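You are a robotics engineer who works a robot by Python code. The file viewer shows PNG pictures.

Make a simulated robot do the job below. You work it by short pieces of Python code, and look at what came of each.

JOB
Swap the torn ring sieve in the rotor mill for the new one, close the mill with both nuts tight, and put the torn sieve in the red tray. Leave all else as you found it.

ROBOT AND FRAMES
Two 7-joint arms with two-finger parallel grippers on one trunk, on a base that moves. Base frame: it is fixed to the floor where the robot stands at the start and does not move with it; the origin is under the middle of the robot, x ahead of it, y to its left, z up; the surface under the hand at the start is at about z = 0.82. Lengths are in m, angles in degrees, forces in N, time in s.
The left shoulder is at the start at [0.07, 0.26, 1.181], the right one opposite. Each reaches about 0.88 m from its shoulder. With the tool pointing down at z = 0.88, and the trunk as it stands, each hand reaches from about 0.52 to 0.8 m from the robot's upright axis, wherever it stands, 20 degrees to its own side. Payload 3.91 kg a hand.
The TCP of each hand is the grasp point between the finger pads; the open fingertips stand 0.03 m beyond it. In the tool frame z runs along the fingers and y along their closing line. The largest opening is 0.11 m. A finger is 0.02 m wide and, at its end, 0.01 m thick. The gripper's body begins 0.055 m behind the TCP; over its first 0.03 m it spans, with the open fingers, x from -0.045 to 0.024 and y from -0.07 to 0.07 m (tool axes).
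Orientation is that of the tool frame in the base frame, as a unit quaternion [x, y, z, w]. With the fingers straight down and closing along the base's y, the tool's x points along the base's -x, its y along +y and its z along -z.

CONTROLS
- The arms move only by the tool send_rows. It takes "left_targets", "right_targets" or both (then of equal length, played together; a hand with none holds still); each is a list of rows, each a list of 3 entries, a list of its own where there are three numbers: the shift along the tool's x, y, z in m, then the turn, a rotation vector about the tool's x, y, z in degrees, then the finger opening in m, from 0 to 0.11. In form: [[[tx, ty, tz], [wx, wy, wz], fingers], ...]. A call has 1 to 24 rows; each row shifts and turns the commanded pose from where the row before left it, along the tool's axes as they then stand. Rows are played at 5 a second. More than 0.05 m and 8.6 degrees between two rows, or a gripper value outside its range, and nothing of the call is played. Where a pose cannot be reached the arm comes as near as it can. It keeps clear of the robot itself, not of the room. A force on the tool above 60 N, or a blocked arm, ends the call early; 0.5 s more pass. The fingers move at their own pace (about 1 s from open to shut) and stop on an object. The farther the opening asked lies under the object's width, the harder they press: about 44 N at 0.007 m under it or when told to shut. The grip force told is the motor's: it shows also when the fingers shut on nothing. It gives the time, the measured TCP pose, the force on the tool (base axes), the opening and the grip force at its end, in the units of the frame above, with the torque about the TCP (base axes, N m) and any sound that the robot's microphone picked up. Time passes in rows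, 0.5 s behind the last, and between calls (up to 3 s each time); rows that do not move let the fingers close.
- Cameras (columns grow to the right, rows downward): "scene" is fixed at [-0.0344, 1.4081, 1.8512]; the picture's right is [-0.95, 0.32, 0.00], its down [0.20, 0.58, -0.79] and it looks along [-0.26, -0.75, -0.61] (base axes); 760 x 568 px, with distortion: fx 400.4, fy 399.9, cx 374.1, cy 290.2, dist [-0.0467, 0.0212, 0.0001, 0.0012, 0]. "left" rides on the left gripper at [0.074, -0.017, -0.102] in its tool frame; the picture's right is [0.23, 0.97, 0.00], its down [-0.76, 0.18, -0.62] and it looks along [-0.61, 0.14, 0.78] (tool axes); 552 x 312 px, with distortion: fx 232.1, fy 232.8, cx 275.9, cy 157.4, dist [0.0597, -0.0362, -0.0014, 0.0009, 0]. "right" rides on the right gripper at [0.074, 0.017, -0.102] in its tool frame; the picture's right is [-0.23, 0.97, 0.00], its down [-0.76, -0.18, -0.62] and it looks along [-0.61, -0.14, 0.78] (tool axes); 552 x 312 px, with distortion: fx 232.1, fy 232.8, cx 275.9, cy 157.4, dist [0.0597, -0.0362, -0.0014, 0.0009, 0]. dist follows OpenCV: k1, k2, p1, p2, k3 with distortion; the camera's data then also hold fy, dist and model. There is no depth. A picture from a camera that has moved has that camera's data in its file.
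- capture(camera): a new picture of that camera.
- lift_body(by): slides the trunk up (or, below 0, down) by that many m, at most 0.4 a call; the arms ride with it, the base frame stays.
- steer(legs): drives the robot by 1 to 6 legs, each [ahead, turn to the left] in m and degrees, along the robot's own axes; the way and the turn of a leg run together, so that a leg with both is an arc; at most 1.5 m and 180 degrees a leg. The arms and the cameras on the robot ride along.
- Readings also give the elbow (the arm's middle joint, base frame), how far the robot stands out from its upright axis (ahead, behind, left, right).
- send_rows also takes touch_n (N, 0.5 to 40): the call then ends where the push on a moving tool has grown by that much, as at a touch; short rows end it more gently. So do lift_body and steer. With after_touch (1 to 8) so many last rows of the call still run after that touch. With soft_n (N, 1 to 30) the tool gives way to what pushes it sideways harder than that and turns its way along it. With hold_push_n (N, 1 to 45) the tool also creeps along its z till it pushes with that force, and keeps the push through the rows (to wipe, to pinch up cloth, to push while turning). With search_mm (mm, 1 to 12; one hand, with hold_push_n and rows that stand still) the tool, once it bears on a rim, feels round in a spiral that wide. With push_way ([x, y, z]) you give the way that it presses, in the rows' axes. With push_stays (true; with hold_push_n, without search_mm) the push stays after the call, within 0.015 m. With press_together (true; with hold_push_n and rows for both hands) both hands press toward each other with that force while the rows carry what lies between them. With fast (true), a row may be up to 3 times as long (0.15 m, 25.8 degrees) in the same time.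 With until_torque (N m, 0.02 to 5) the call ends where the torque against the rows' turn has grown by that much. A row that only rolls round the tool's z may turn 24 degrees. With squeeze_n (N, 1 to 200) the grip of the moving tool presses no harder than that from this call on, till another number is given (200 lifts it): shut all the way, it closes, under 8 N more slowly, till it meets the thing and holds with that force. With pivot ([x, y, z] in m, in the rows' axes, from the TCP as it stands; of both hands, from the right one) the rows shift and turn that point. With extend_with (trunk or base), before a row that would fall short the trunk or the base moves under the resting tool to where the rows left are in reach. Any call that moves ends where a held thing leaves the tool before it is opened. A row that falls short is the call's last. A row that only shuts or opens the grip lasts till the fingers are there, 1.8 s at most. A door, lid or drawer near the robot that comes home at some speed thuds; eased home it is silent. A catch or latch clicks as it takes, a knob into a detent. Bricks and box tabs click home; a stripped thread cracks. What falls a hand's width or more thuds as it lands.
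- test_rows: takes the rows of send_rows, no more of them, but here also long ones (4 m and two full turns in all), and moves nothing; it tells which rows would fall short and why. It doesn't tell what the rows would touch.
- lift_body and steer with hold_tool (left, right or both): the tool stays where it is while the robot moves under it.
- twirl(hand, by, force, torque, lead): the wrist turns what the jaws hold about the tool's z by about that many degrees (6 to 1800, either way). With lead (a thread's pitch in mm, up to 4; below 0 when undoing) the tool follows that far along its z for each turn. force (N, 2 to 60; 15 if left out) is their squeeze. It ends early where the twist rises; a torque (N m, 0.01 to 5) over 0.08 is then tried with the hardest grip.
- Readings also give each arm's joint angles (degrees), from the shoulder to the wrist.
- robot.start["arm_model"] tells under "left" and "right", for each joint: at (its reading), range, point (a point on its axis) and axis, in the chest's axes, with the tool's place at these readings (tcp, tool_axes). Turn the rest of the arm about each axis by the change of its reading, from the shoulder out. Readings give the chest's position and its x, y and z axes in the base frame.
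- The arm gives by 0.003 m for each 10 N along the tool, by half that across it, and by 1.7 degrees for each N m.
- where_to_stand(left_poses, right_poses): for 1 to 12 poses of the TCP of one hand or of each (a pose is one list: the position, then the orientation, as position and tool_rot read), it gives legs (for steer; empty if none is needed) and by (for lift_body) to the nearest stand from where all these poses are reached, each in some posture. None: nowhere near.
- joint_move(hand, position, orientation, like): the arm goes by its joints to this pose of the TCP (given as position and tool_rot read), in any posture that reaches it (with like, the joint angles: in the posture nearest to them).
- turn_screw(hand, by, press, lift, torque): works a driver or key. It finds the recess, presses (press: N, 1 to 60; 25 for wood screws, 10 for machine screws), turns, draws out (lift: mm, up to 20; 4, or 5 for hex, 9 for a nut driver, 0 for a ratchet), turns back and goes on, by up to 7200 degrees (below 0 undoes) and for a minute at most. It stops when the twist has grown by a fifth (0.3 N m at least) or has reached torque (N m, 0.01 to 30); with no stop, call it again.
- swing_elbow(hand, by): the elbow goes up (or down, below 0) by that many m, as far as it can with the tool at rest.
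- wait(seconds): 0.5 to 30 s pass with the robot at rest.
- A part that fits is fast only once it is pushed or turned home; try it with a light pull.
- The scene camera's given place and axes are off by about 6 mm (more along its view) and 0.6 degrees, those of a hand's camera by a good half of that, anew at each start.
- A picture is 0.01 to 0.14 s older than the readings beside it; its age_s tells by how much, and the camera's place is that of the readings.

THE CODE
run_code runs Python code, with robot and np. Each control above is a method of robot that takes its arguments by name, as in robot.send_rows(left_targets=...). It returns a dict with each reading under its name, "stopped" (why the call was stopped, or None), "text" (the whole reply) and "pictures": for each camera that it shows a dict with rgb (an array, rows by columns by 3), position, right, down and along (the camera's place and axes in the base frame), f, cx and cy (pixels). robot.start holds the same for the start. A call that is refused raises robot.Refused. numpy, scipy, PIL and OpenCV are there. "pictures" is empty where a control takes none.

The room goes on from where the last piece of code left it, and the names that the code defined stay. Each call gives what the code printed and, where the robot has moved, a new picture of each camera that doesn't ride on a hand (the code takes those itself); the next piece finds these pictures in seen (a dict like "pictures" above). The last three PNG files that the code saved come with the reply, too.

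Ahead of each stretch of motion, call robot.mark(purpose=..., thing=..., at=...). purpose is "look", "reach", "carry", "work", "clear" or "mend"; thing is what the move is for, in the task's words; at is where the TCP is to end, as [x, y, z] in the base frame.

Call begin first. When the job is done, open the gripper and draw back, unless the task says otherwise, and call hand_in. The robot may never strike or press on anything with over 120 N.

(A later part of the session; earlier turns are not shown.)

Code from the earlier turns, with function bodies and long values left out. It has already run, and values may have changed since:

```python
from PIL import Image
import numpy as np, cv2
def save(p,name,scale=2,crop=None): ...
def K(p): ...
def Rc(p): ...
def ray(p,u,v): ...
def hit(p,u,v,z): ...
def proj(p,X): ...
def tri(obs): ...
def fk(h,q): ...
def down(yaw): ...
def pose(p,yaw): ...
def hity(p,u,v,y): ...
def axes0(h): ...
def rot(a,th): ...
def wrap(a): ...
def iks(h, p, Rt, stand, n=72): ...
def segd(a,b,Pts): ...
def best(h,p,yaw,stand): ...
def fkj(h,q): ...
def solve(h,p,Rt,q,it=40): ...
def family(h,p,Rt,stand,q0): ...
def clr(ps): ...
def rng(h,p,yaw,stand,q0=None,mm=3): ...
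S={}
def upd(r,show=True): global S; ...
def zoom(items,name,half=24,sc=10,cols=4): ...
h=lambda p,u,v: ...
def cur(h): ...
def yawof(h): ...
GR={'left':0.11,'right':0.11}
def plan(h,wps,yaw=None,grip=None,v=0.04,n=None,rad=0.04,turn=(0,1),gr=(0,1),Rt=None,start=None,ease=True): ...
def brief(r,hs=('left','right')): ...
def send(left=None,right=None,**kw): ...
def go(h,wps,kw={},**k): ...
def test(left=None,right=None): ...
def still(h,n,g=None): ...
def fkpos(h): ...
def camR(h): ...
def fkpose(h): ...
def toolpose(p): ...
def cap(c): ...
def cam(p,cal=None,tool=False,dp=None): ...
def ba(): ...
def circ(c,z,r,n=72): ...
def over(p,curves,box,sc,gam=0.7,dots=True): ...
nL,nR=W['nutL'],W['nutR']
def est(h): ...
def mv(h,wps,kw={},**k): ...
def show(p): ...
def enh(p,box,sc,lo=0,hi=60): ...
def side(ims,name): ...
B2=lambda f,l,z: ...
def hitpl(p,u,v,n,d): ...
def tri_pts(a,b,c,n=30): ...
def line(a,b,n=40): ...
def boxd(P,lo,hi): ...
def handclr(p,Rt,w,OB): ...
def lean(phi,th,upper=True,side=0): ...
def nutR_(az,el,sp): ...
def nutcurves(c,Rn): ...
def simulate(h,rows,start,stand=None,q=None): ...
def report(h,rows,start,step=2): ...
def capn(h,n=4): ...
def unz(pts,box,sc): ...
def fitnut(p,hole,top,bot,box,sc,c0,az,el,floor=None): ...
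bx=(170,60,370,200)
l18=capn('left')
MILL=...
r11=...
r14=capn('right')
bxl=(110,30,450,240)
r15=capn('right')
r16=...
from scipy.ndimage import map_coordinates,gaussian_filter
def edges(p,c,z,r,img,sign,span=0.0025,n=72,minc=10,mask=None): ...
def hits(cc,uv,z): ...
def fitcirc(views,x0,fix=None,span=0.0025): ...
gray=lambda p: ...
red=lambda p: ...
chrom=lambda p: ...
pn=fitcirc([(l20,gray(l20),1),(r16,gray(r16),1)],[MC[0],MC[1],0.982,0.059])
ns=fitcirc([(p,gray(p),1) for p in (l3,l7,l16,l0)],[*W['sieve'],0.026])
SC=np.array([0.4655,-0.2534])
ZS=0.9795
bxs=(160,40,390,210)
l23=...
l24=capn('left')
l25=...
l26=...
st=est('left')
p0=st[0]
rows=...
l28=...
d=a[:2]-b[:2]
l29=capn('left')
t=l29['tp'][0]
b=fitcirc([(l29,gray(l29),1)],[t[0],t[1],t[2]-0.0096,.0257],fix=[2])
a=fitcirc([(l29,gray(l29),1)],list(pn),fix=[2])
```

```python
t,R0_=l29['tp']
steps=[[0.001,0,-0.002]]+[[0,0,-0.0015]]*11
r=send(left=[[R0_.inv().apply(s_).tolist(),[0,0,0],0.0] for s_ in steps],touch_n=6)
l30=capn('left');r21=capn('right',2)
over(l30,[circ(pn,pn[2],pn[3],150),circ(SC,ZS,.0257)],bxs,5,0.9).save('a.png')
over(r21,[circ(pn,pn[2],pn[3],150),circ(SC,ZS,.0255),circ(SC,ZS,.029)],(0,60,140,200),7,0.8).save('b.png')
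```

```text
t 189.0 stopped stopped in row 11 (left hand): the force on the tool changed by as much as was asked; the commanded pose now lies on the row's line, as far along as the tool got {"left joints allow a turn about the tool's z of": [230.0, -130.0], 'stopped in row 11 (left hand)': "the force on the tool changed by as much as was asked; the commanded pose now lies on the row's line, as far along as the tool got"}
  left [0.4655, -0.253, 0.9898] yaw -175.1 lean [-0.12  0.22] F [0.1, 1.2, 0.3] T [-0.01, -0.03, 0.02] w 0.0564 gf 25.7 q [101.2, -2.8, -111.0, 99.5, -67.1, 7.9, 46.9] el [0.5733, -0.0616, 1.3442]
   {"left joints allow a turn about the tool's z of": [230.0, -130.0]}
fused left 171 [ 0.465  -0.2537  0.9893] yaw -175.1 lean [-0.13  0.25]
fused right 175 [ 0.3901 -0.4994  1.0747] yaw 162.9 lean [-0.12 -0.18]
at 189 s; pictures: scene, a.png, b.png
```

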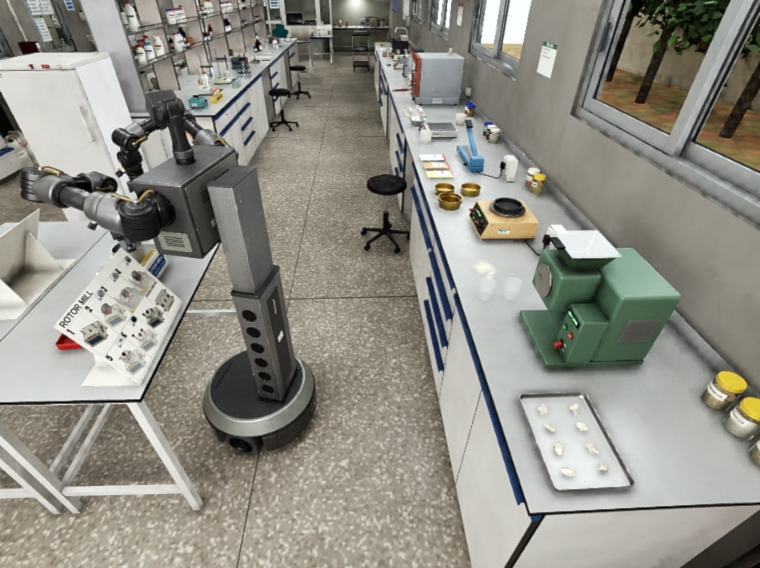

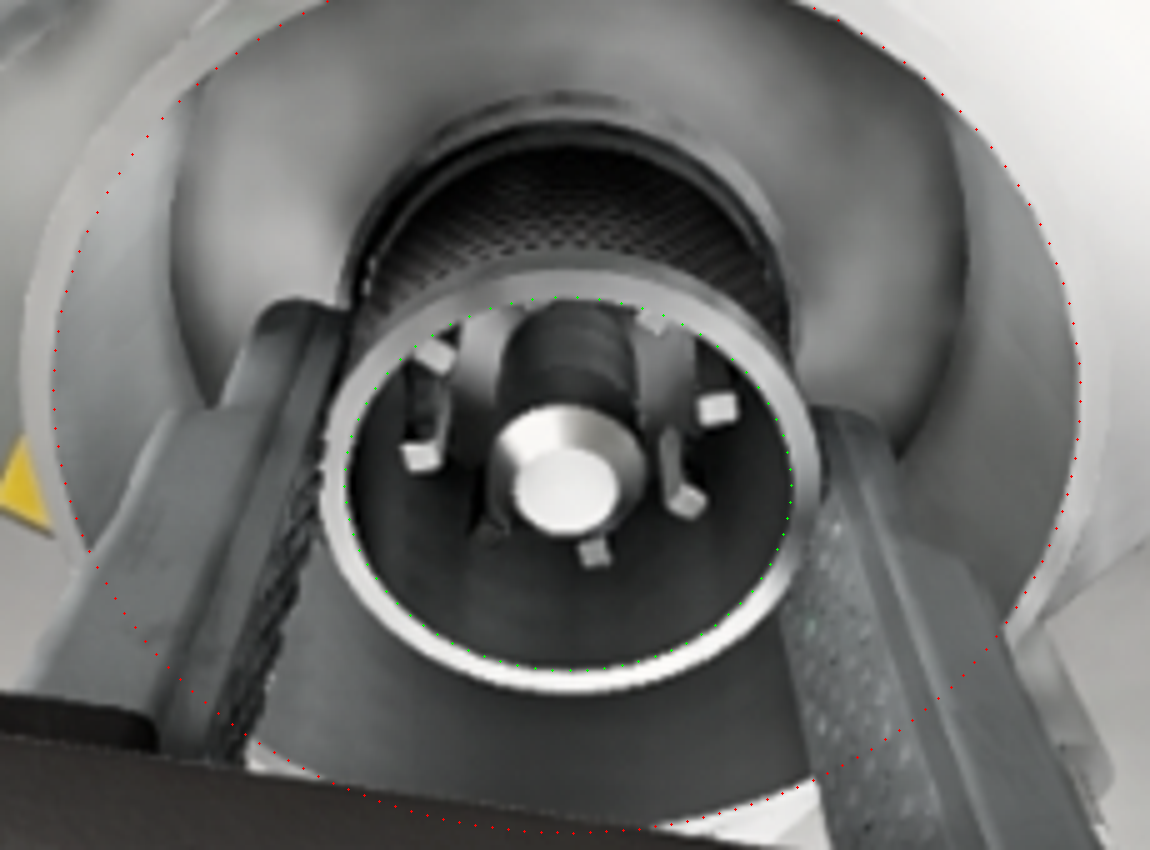

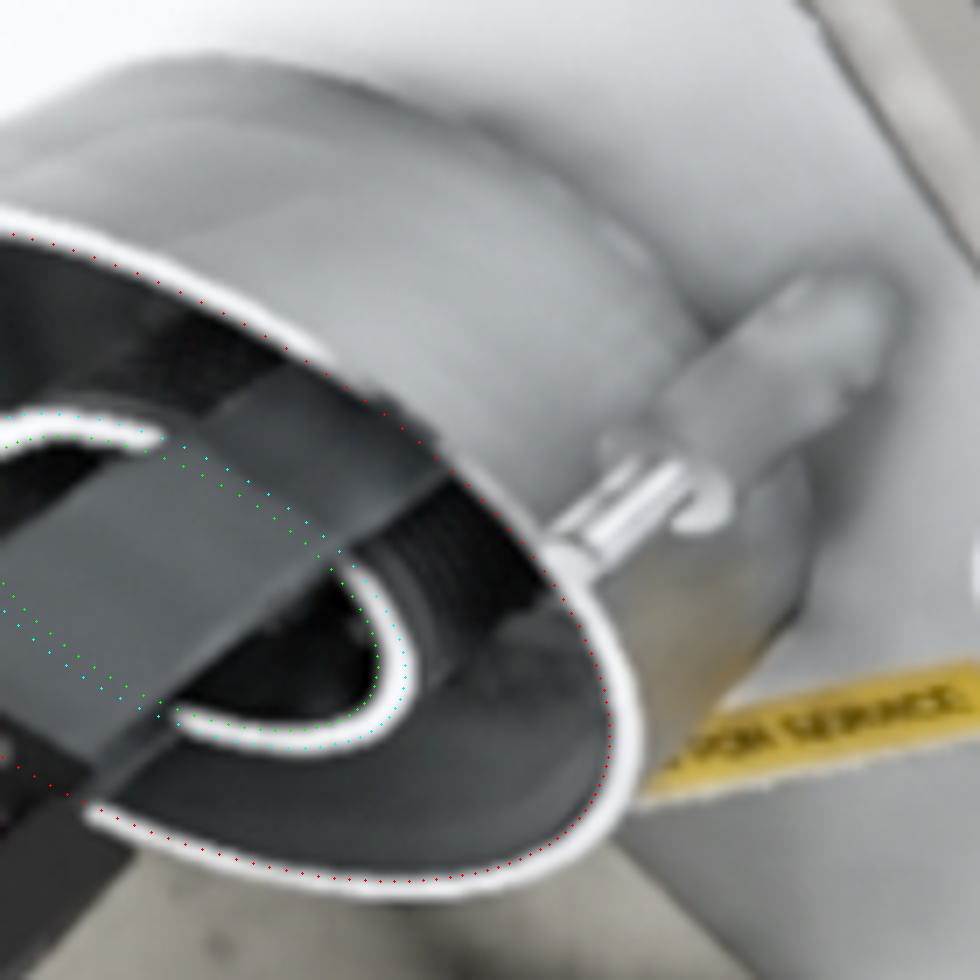

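```python
bL,e=tri([(cam(l18),236.6,13),(cam(l25),490.2,150.2),(cam(l26),191.7,183.8)]);print(bL,e)
st=est('left');p0=st[0];GR['left']=0.07
rows=plan('left',[[p0[0],p0[1],1.02]],start=st,n=3,ease=False)
rows+=plan('left',[[p0[0],p0[1],1.06],[bL[0]-0.02,bL[1]-0.04,1.04],[bL[0],bL[1],0.93],[bL[0],bL[1],0.882]],yaw=251.8,grip=0.055,gr=(0.3,1),start=(np.array([p0[0],p0[1],1.02]),st[1]),v=0.04,rad=0.04,turn=(0.1,0.95))
if 'every row' in test(left=rows):
    robot.mark(purpose='clear',thing='new ring sieve',at=[float(p0[0]),float(p0[1]),1.02])
    send(left=still('left',1,0.07))
    robot.mark(purpose='reach',thing='left nut',at=[float(bL[0]),float(bL[1]),0.854])
    send(left=rows)
    l31=capn('left');r22=capn('right')
    over(l31,[circ(bL,bL[2],.016),circ(bL,bL[2],.0043,24)],bx,6,0.6).save('a.png')
    side([over(p,[],(0,60,110,200),7,0.8) for p in (r16,r22)],'b.png')
    for p,img in((r16,red(r16)),(r22,gray(r22))):
        b=fitcirc([(p,img,1)],[*SC,ZS,.0255],fix=[2]);a=fitcirc([(p,gray(p),1)],list(pn),fix=[2]);print(b[:2]-a[:2])
```

```text
[ 0.6434 -0.0943  0.8414] [array([0.1, 0.3]), array([0.2, 0.2]), array([-0.3, -0.3])]
15 every row is in reach
t 189.6 stopped None {"left joints allow a turn about the tool's z of": [230.0, -130.0]}
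  left [0.4646, -0.2536, 0.9882] yaw -175.1 lean [-0.12  0.22] F [0.1, -0.2, 0.8] T [0.01, 0.03, 0.04] w 0.0703 gf 0.1 q [101.2, -2.9, -111.0, 99.5, -67.1, 7.8, 47.1] el [0.5733, -0.0616, 1.3442]
   {'left_mean force': [0.22, 0.52, 0.65], "left joints allow a turn about the tool's z of": [230.0, -130.0]}
t 193.0 stopped None {"left joints allow a turn about the tool's z of": [260.0, -100.0]}
  left [0.6424, -0.0937, 0.8833] yaw -107.8 lean [-0.2   0.28] F [-0.4, 0.1, 0.4] T [-0.01, -0.03, 0.02] w 0.0553 gf 0.2 q [89.2, 25.8, -117.7, 93.8, -62.2, -2.4, 80.0] el [0.6478, 0.1113, 1.2593]
   {"left joints allow a turn about the tool's z of": [260.0, -100.0]}
fused left 178 [ 0.6418 -0.0942  0.8832] yaw -107.9 lean [-0.1   0.21]
fused right 182 [ 0.3905 -0.4995  1.0749] yaw 162.9 lean [-0.09 -0.2 ]
circle [ 0.4658 -0.2537  0.9795  0.0251] [57] rms mm 0.17
circle [ 0.4655 -0.2541  0.9807  0.0557] [45] rms mm 0.14
[0.0003 0.0005]
circle [ 0.4649 -0.2542  0.9795  0.025 ] [58] rms mm 0.17
circle [ 0.4651 -0.2541  0.9807  0.0559] [45] rms mm 0.14
[-0.0002 -0.    ]
at 193 s; pictures: scene, a.png, b.png
```

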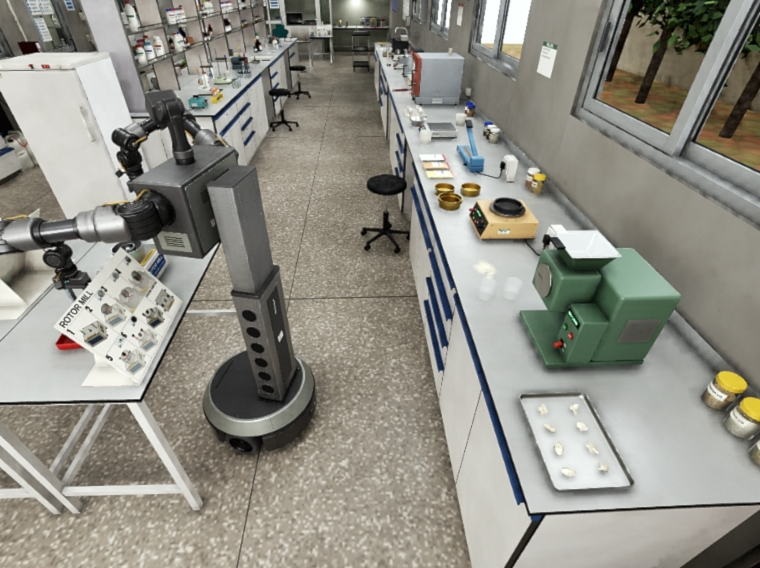

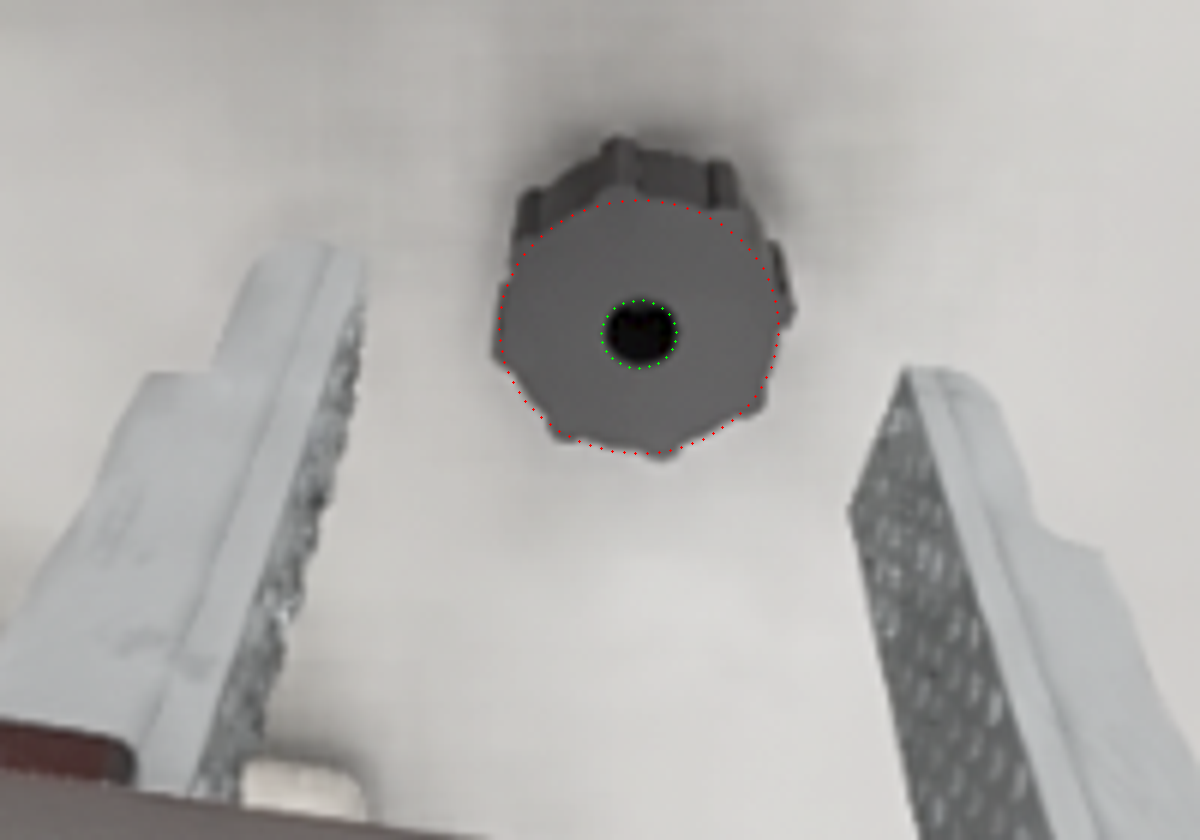

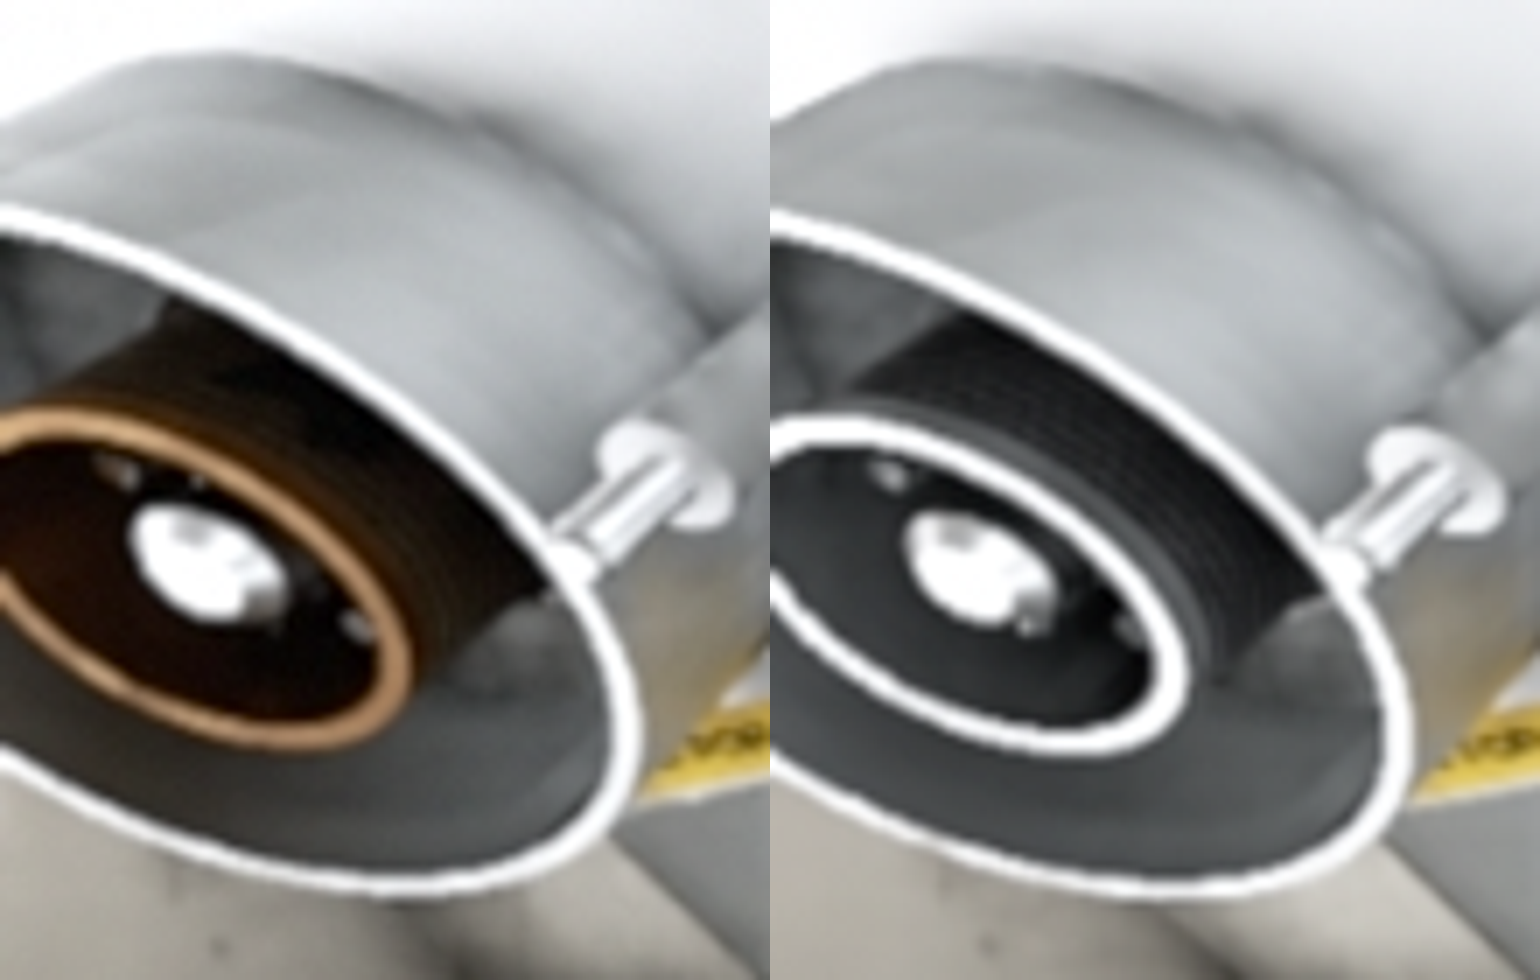

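```python
ref=r14['tp'][0]
robot.mark(purpose='carry',thing='mill lid',at=ref.tolist())
mv('right',[[ref[0],ref[1],1.078],[ref[0],ref[1],1.0505]],Rt=r14['tp'][1],v=0.03,rad=0.025)
r23=capn('right')
a_=np.array(over(r15,[],bxl,4,1.3).convert('L'));b_=np.array(over(r23,[],bxl,4,1.3).convert('L'))
Image.fromarray(np.dstack([a_,b_,b_])).save('a.png');over(r23,[],bxl,4,1.3).save('b.png')
def shift(p,q,u,v,hf=8,s=5):
    f=lambda x:cv2.resize((gray(x)-gaussian_filter(gray(x),3)).astype(np.float32),None,fx=8,fy=8,interpolation=cv2.INTER_CUBIC)
    A,B=f(p),f(q);m=cv2.matchTemplate(B[8*(v-hf-s):8*(v+hf+s),8*(u-hf-s):8*(u+hf+s)],A[8*(v-hf):8*(v+hf),8*(u-hf):8*(u+hf)],cv2.TM_CCOEFF_NORMED)
    _,mx,_,loc=cv2.minMaxLoc(m);return np.array(loc)/8-s,round(mx,2)
for nm,u,v,hf in (('earL',161,146,12),('earR',412,95,12),('studR',390,68,8),('studL',172,120,6),('deck',386,127,7),('brace',128,132,7)): print(nm,shift(r15,r23,u,v,hf))
```

```text
t 195.7 stopped None {"right joints allow a turn about the tool's z of": [170.0, -180.0]}
  right [0.4655, -0.2544, 1.05] yaw 163.3 lean [0.03 0.23] F [0.5, -0.3, -3.3] T [-0.04, -0.03, -0.01] w 0.0376 gf 43.5 q [108.6, 0.4, -107.9, 104.0, -68.2, 14.0, -0.3] el [0.3335, -0.4388, 1.3906]
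   {"right joints allow a turn about the tool's z of": [170.0, -180.0]}
fused right 187 [ 0.465  -0.2542  1.0507] yaw 163.3 lean [-0.03  0.22]
earL (array([-0.125,  0.   ]), 0.99)
earR (array([ 0.   , -0.125]), 1.0)
studR (array([-0.375,  0.625]), 0.8)
studL (array([-0.25,  0.25]), 0.86)
deck (array([-0.625,  0.125]), 0.94)
brace (array([ 0.125, -0.375]), 0.98)
at 196 s; pictures: scene, a.png, b.png
```

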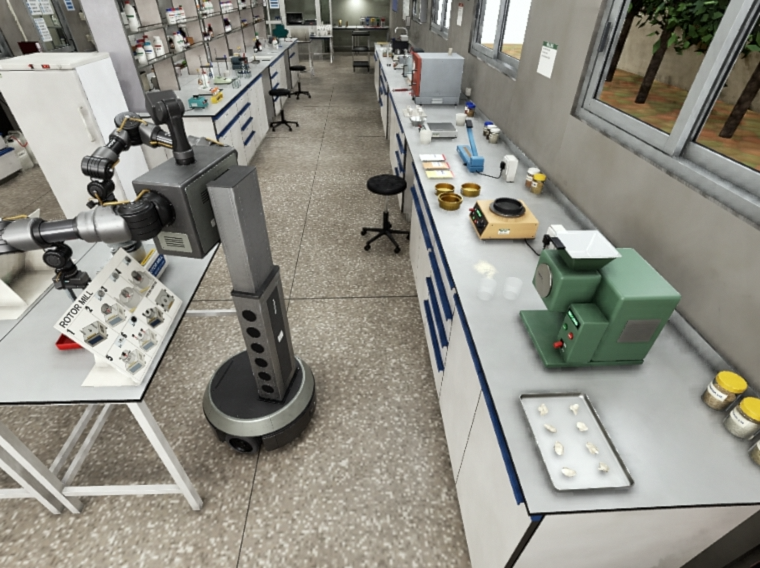

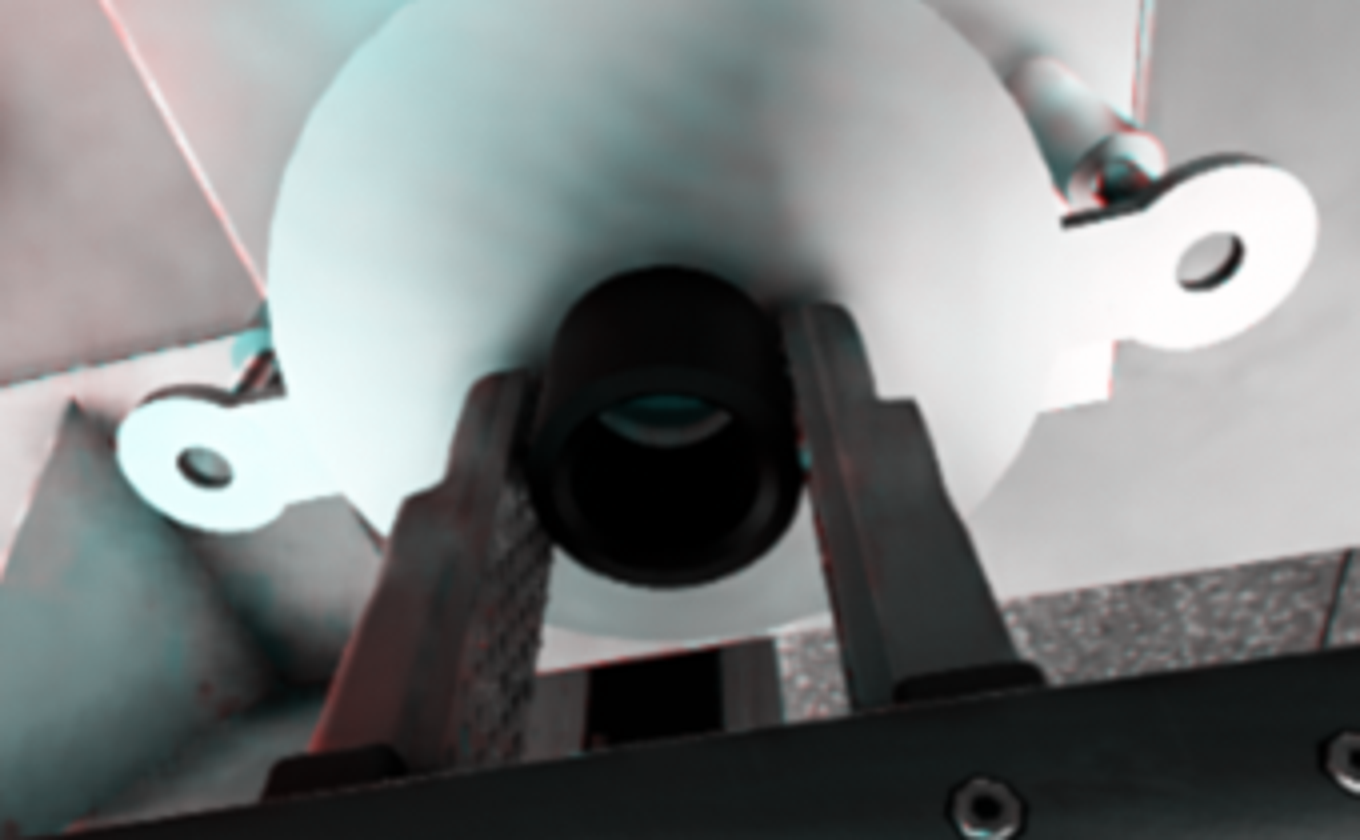

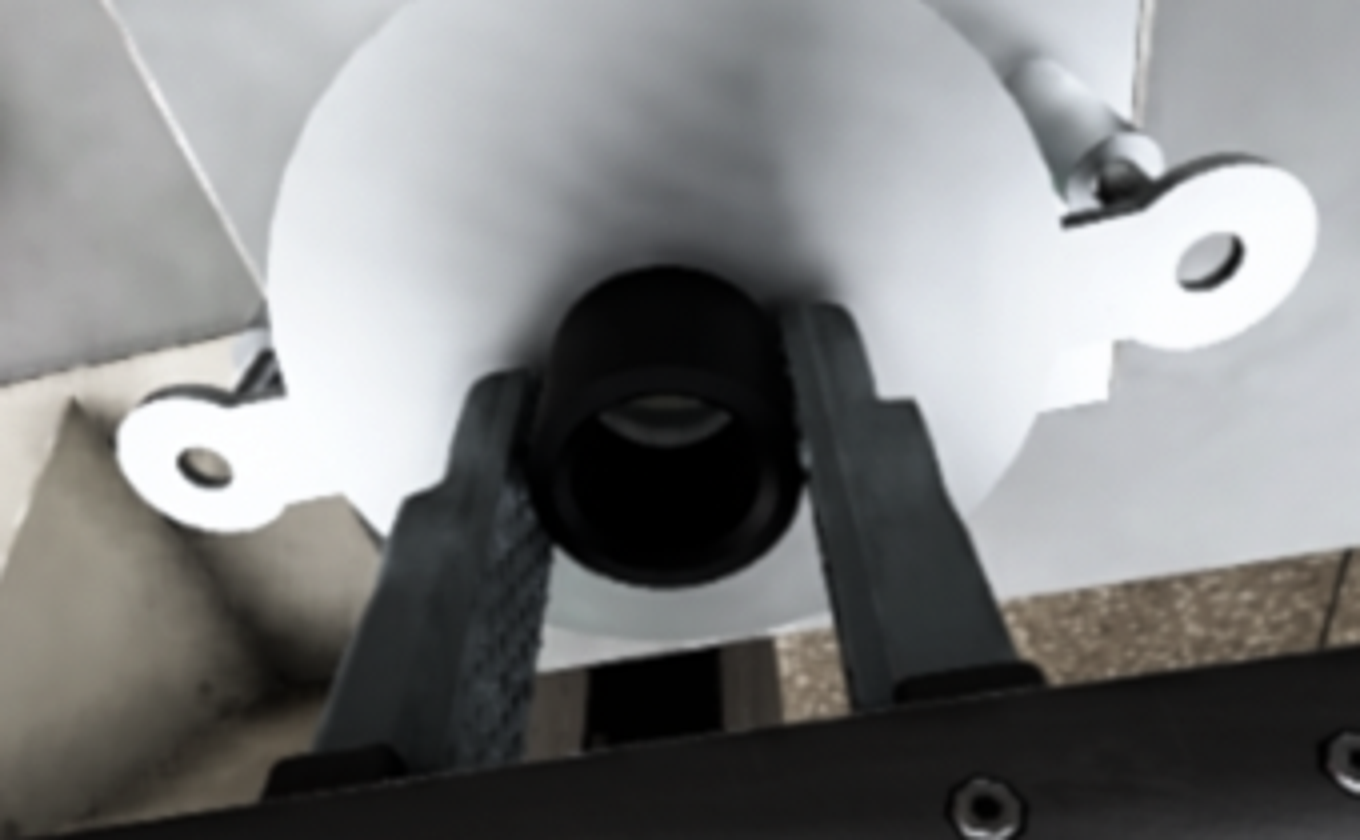

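```python
t,R0_=r23['tp']
steps=[[0,0.0003,-0.003]]+[[0,0,-0.002]]*17
r=send(right=[[R0_.inv().apply(s_).tolist(),[0,0,0],0.0] for s_ in steps],touch_n=8)
r24=capn('right')
a_=np.array(over(r14,[],bxl,4,1.3).convert('L'));b_=np.array(over(r24,[],bxl,4,1.3).convert('L'))
Image.fromarray(np.dstack([a_,b_,b_])).save('a.png');over(r24,[],bxl,4,1.3).save('b.png')
```

```text
t 199.9 stopped stopped in row 18 (right hand): the force on the tool changed by as much as was asked; the commanded pose now lies on the row's line, as far along as the tool got {"right joints allow a turn about the tool's z of": [170.0, -180.0], 'stopped in row 18 (right hand)': "the force on the tool changed by as much as was asked; the commanded pose now lies on the row's line, as far along as the tool got"}
  right [0.4647, -0.2531, 1.0189] yaw 163.4 lean [0. 0.] F [-0.3, -0.7, -1.4] T [0.07, 0.11, 0.01] w 0.0376 gf 44.1 q [105.2, -0.4, -109.8, 103.1, -67.3, 10.4, -0.7] el [0.3413, -0.4394, 1.3705]
   {"right joints allow a turn about the tool's z of": [170.0, -180.0]}
fused right 191 [ 0.4652 -0.2533  1.0195] yaw 163.4 lean [0.01 0.  ]
at 200 s; pictures: scene, a.png, b.png
```

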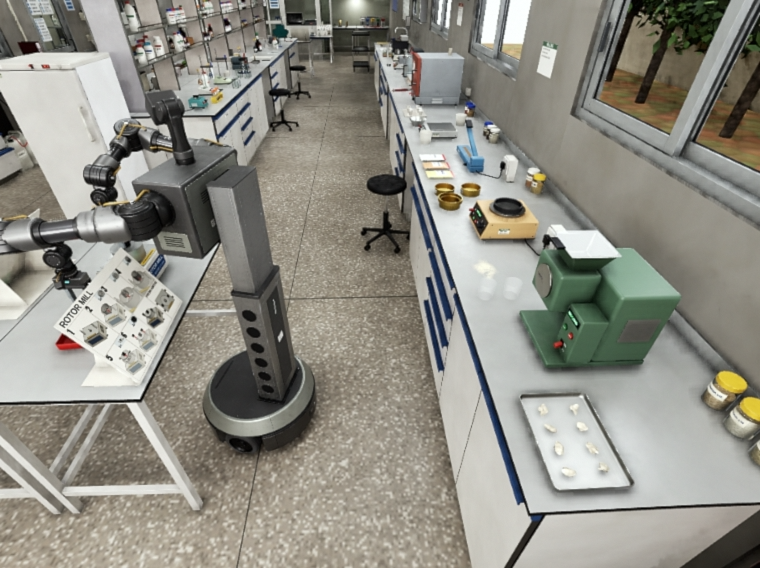

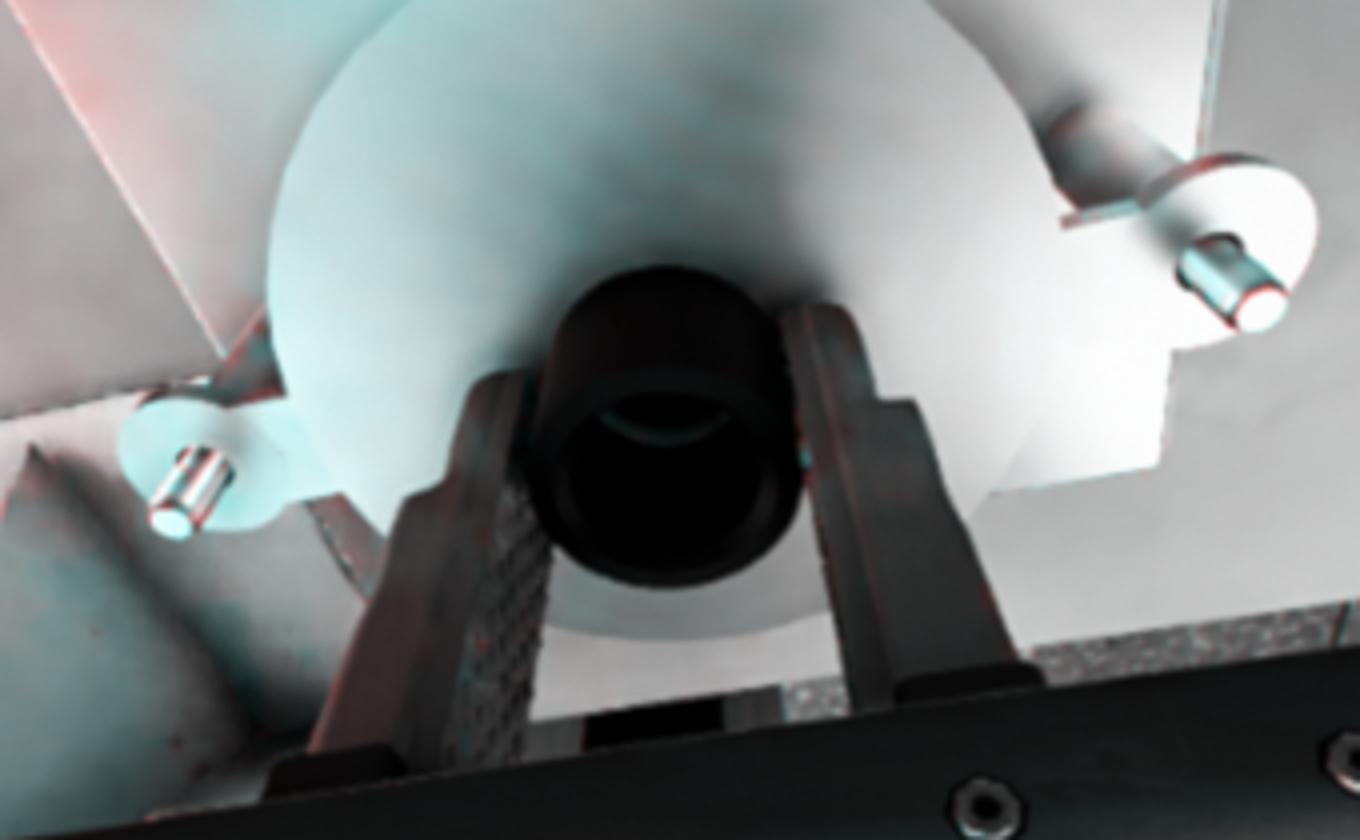

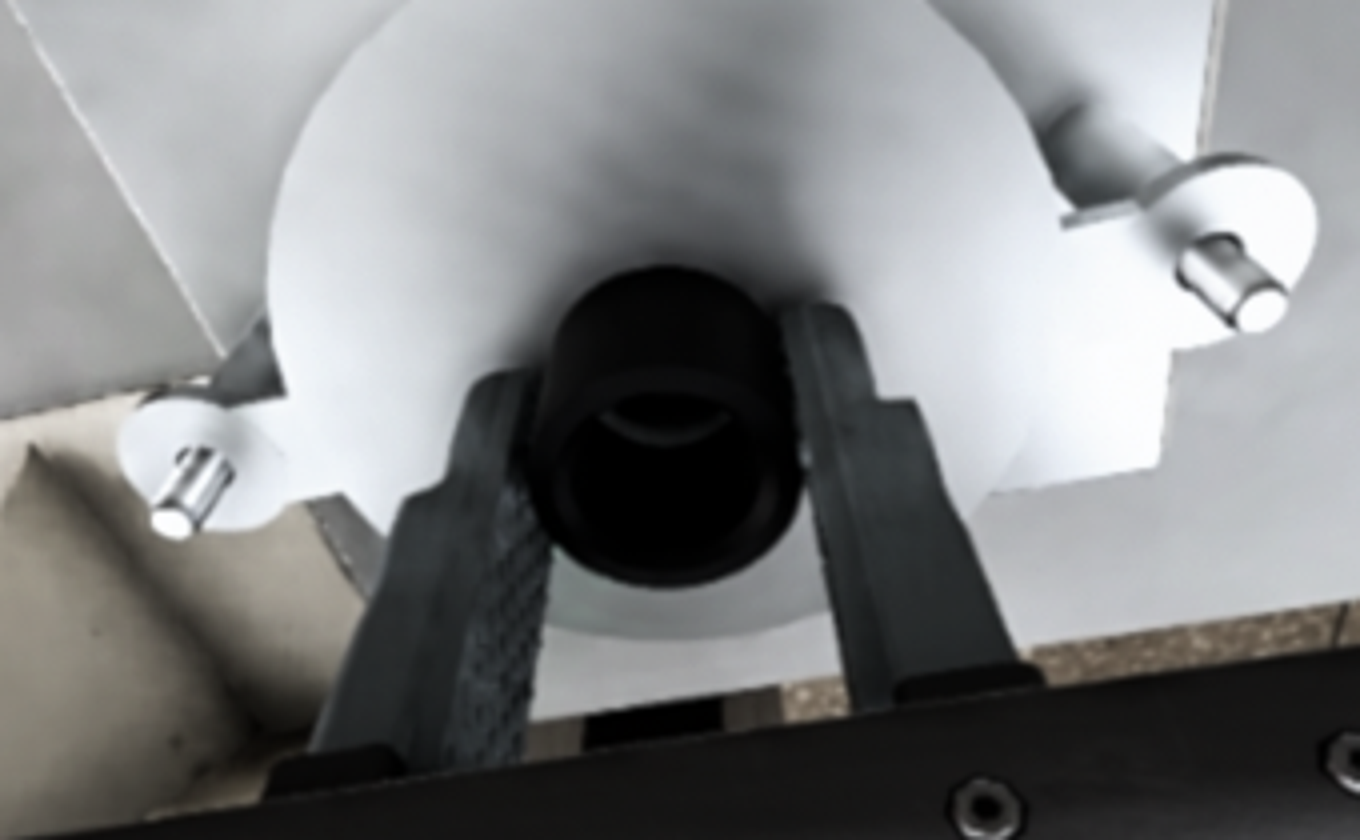

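```python
def hole(p,X,rr=9):
    u,v=proj(cam(p),X)[0];g=gray(p);yy,xx=np.mgrid[:312,:552]
    for _ in range(4):
        d=np.hypot(xx-u,yy-v);bg=np.median(g[(d>rr)&(d<rr+2)]);lo=g[d<4].min()
        w=np.clip((bg*0.8+lo*0.2-g)/(0.6*(bg-lo)),0,1)*(d<rr);u,v=(w*xx).sum()/w.sum(),(w*yy).sum()/w.sum()
    return u,v
bR=hit(cam(r11),275.25,143.75,0.8414);print(bR)
st=est('right');p0=st[0];GR['right']=0.055
rows=plan('right',[[p0[0],p0[1],1.075],[bR[0],bR[1],1.075],[bR[0],bR[1],0.882]],yaw=220,start=st,v=0.04,rad=0.045,turn=(0.1,0.9))
o=simulate('right',rows,st);print([handclr(p,Rt,g,MILL)[0] for p,Rt,g,q,ps,e in o])
rows=plan('right',[[p0[0],p0[1],1.05]],start=st,n=2,ease=False)
rows+=plan('right',[[p0[0],p0[1],1.075],[bR[0],bR[1],1.075],[bR[0],bR[1],0.882]],yaw=220,start=(np.array([p0[0],p0[1],1.05]),st[1]),v=0.04,rad=0.08,turn=(0.05,0.9))
if 'every row' in test(right=rows):
    robot.mark(purpose='clear',thing='mill lid',at=[float(p0[0]),float(p0[1]),1.05])
    send(right=still('right',1,0.055))
    robot.mark(purpose='reach',thing='right nut',at=[float(bR[0]),float(bR[1]),0.8545])
    send(right=rows)
    r25=capn('right',2);l32=capn('left',2)
    gR=hit(cam(r25),*hole(r25,bR),0.8414);gL=hit(cam(l32),*hole(l32,bL),0.8414);print(gR,gL)
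    if np.linalg.norm(gR-bR)<0.003 and np.linalg.norm(gL-bL)<0.003:
        robot.mark(purpose='reach',thing='both nuts',at=[float(gR[0]),float(gR[1]),0.8545])
        send(left=plan('left',[[gL[0],gL[1],0.875],[gL[0],gL[1],0.8548]],yaw=251.8,start=l32['tp'],n=4,rad=0.004,grip=0.046),right=plan('right',[[gR[0],gR[1],0.875],[gR[0],gR[1],0.8548]],yaw=220,start=r25['tp'],n=4,rad=0.004,grip=0.046))
        r26=capn('right',2);l33=capn('left',2)
        for p,X in((l33,bL),(r26,bR)):
            uv=hole(p,X);print(uv,p['tp'][1].inv().apply(hit(cam(p),*uv,0.8414)-p['tp'][0]))
        side([over(l33,[circ(bL,.8414,.016)],(210,80,340,190),6,0.6),over(r26,[circ(bR,.8414,.016)],(210,80,340,190),6,0.6)],'a.png')
```

```text
[ 0.4286 -0.4743  0.8414]
[np.float64(0.008), np.float64(0.02), np.float64(0.031), np.float64(0.039), np.float64(0.038), np.float64(0.045), np.float64(0.071), np.float64(0.082), np.float64(0.081), np.float64(0.078), np.float64(0.077), np.float64(0.078), np.float64(0.078)]
14 every row is in reach
t 200.7 stopped None {"right joints allow a turn about the tool's z of": [170.0, -180.0]}
  right [0.4644, -0.2535, 1.0187] yaw 163.3 lean [0. 0.] F [-0.3, 0.4, 0.7] T [-0.02, -0.03, 0.02] w 0.0549 gf 0.1 q [105.2, -0.3, -109.8, 103.1, -67.3, 10.4, -0.8] el [0.3436, -0.4403, 1.3689]
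   {'right_mean force': [-0.1, 0.24, -0.36], "right joints allow a turn about the tool's z of": [170.0, -180.0]}
t 204.1 stopped None {"right joints allow a turn about the tool's z of": [270.0, -90.0]}
  right [0.427, -0.4729, 0.8808] yaw -140.2 lean [0.11 0.04] F [-0.3, -0.6, 0.2] T [0.02, -0.01, 0.01] w 0.0549 gf 0.0 q [93.0, 22.8, -125.7, 93.3, -55.2, 0.8, -90.1] el [0.2556, -0.5697, 1.2801]
   {"right joints allow a turn about the tool's z of": [270.0, -90.0]}
fused right 196 [ 0.4271 -0.4735  0.8811] yaw -140.2 lean [0.15 0.05]
fused left 198 [ 0.6412 -0.0941  0.8836] yaw -107.9 lean [-0.05  0.21]
[ 0.4297 -0.4744  0.8414] [ 0.6437 -0.0939  0.8414]
t 205.3 stopped None {"left joints allow a turn about the tool's z of": [260.0, -100.0], "right joints allow a turn about the tool's z of": [270.0, -90.0]}
  left [0.644, -0.0939, 0.854] yaw -107.8 lean [-0.04  0.25] F [0.9, 0.5, 0.0] T [0.02, 0.02, 0.01] w 0.0466 gf 0.1 q [86.0, 25.0, -118.4, 90.1, -60.2, -3.6, 77.5] el [0.6443, 0.1055, 1.2389]
   {"left joints allow a turn about the tool's z of": [260.0, -100.0]}
  right [0.4309, -0.4724, 0.8542] yaw -139.8 lean [-0.04  0.11] F [0.0, 0.2, 0.7] T [0.0, -0.02, -0.02] w 0.0458 gf 0.0 q [90.0, 21.5, -126.5, 89.6, -53.5, 0.3, -92.4] el [0.2629, -0.5624, 1.258]
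   {"right joints allow a turn about the tool's z of": [270.0, -90.0]}
fused right 200 [ 0.4302 -0.4734  0.8557] yaw -139.7 lean [-0.    0.08]
fused left 202 [ 0.6444 -0.0943  0.8545] yaw -107.9 lean [-0.07  0.24]
(np.float64(272.99004888268155), np.float64(137.36739194354598)) [ 0.0008 -0.0004  0.0131]
(np.float64(276.3056510547138), np.float64(142.9463832213258)) [-0.0009 -0.0001  0.0143]
at 205 s; pictures: scene, a.png
```

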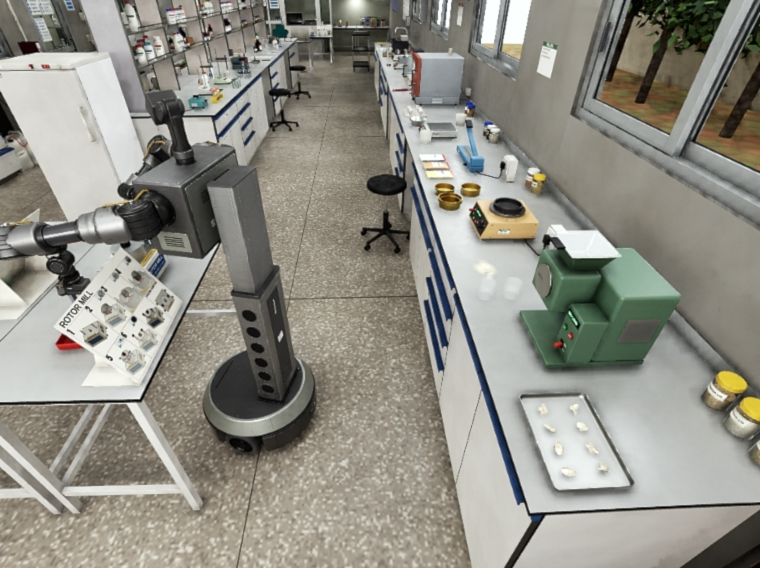

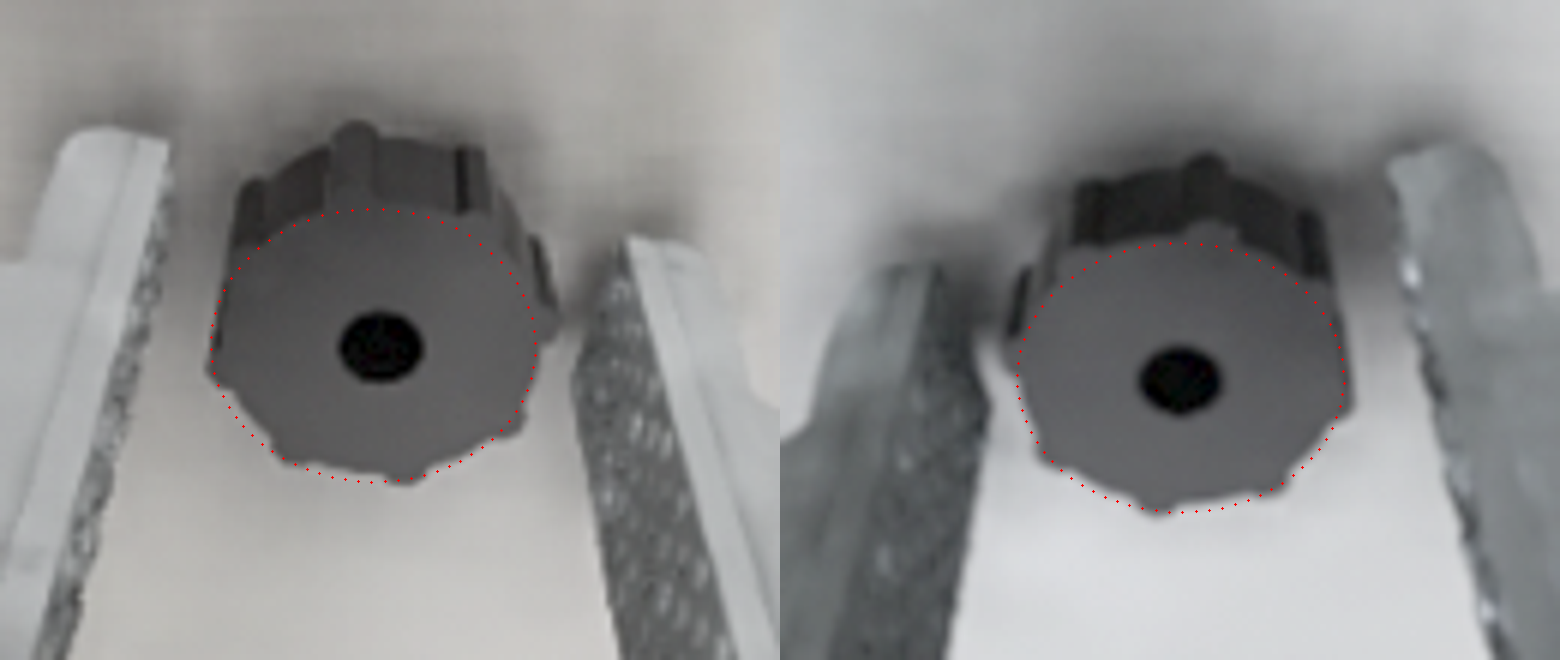

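```python
send(left=still('left',2,0.0),right=still('right',2,0.0),squeeze_n=25)
st=est('left');p0=st[0]
rows=plan('left',[[p0[0],p0[1],1.085],[nL[0],nL[1],1.085],[nL[0],nL[1],1.066]],yaw=251.8,start=st,v=0.03,rad=0.09)
if 'every row' in test(left=rows) and S['left_width']>0.027:
    robot.mark(purpose='carry',thing='left nut',at=[float(nL[0]),float(nL[1]),1.023])
    send(left=rows)
    l34=capn('left');t,Rt=l34['tp']
    uv=hole(l34,t+Rt.apply([0,0,0.0131]));print(uv,hit(cam(l34),*uv,t[2]-0.0131))
    over(l34,[circ(nL,1.001,.003,24),circ(nL,.985,.0145)],(235,60,310,160),10,1.2).save('a.png')
```

```text
t 207.2 stopped None {"left joints allow a turn about the tool's z of": [260.0, -100.0], "right joints allow a turn about the tool's z of": [270.0, -90.0]}
  left [0.6436, -0.0934, 0.8548] yaw -108.4 lean [-0.13  0.19] F [-0.1, 0.4, -0.2] T [0.01, -0.01, -0.03] w 0.0289 gf 21.2 q [86.1, 25.0, -118.3, 90.2, -60.2, -3.5, 77.2] el [0.6443, 0.1055, 1.2389]
   {'left_mean force': [0.0, -0.12, 0.15], "left joints allow a turn about the tool's z of": [260.0, -100.0]}
  right [0.4308, -0.4727, 0.8539] yaw -139.8 lean [-0.04  0.11] F [-0.1, -0.7, 0.1] T [0.05, -0.05, 0.0] w 0.0289 gf 25.9 q [89.9, 21.5, -126.5, 89.5, -53.5, 0.4, -92.5] el [0.2625, -0.5636, 1.2615]
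   {'right_mean force': [-0.13, 0.05, 0.0], "right joints allow a turn about the tool's z of": [270.0, -90.0]}
15 every row is in reach
t 210.6 stopped None {"left joints allow a turn about the tool's z of": [290.0, -50.0]}
  left [0.4898, -0.1729, 1.0657] yaw -108.2 lean [ 0.07 -0.09] F [0.2, 0.5, -0.8] T [-0.03, -0.01, 0.0] w 0.0289 gf 21.4 q [111.8, 10.3, -108.4, 117.3, -67.6, 12.5, 118.2] el [0.5977, 0.0221, 1.4115]
   {"left joints allow a turn about the tool's z of": [290.0, -50.0]}
fused left 205 [ 0.4892 -0.1739  1.0661] yaw -108.2 lean [ 0.11 -0.14]
(np.float64(273.5282100698627), np.float64(136.6170400706657)) [ 0.4894 -0.1725  1.053 ]
at 211 s; pictures: scene, a.png
```

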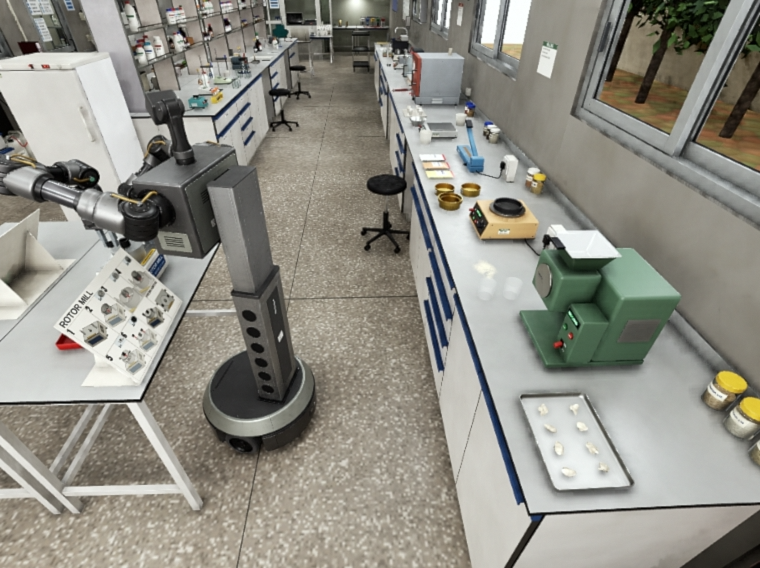

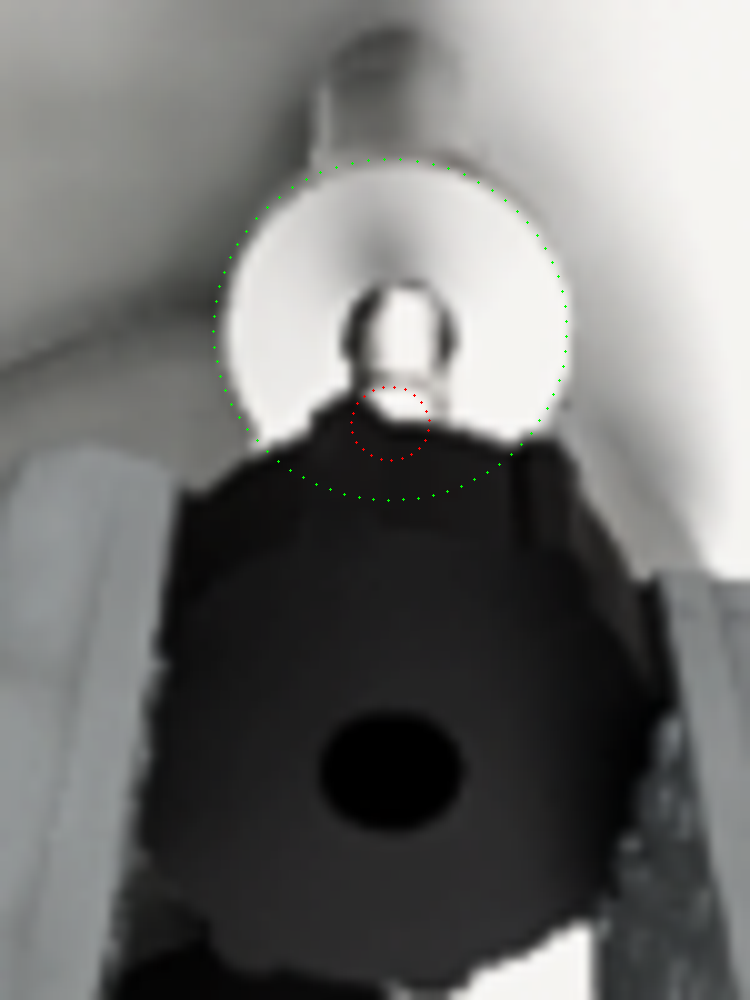

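```python
sL=hit(cam(l34),235+40.1-.5,60+33.2-.5,0.985);print(sL)
d=sL[:2]-hit(cam(l34),*uv,t[2]-0.0131)[:2];print(d)
tgt=t[:2]+d
send(left=plan('left',[[tgt[0],tgt[1],1.058],[tgt[0],tgt[1],1.041]],yaw=251.8,start=l34['tp'],n=4,rad=0.004))
l35=capn('left');t,Rt=l35['tp'];nh=hit(cam(l35),*uv,t[2]-0.0131);print(nh)
over(l35,[circ(nh,.985,.0145)],(235,60,310,160),10,1.2).save('a.png')
```

```text
[ 0.49   -0.1747  0.985 ]
[ 0.0006 -0.0022]
t 211.8 stopped None {"left joints allow a turn about the tool's z of": [290.0, -50.0]}
  left [0.4902, -0.1766, 1.0406] yaw -108.2 lean [ 0.07 -0.09] F [0.3, -0.3, -0.8] T [-0.01, 0.02, -0.01] w 0.0289 gf 21.3 q [108.7, 9.5, -109.9, 116.2, -67.1, 9.2, 117.5] el [0.6007, 0.0149, 1.3902]
   {"left joints allow a turn about the tool's z of": [290.0, -50.0]}
fused left 209 [ 0.4896 -0.177   1.0404] yaw -108.2 lean [ 0.1  -0.09]
[ 0.4898 -0.1756  1.0273]
at 212 s; pictures: scene, a.png
```

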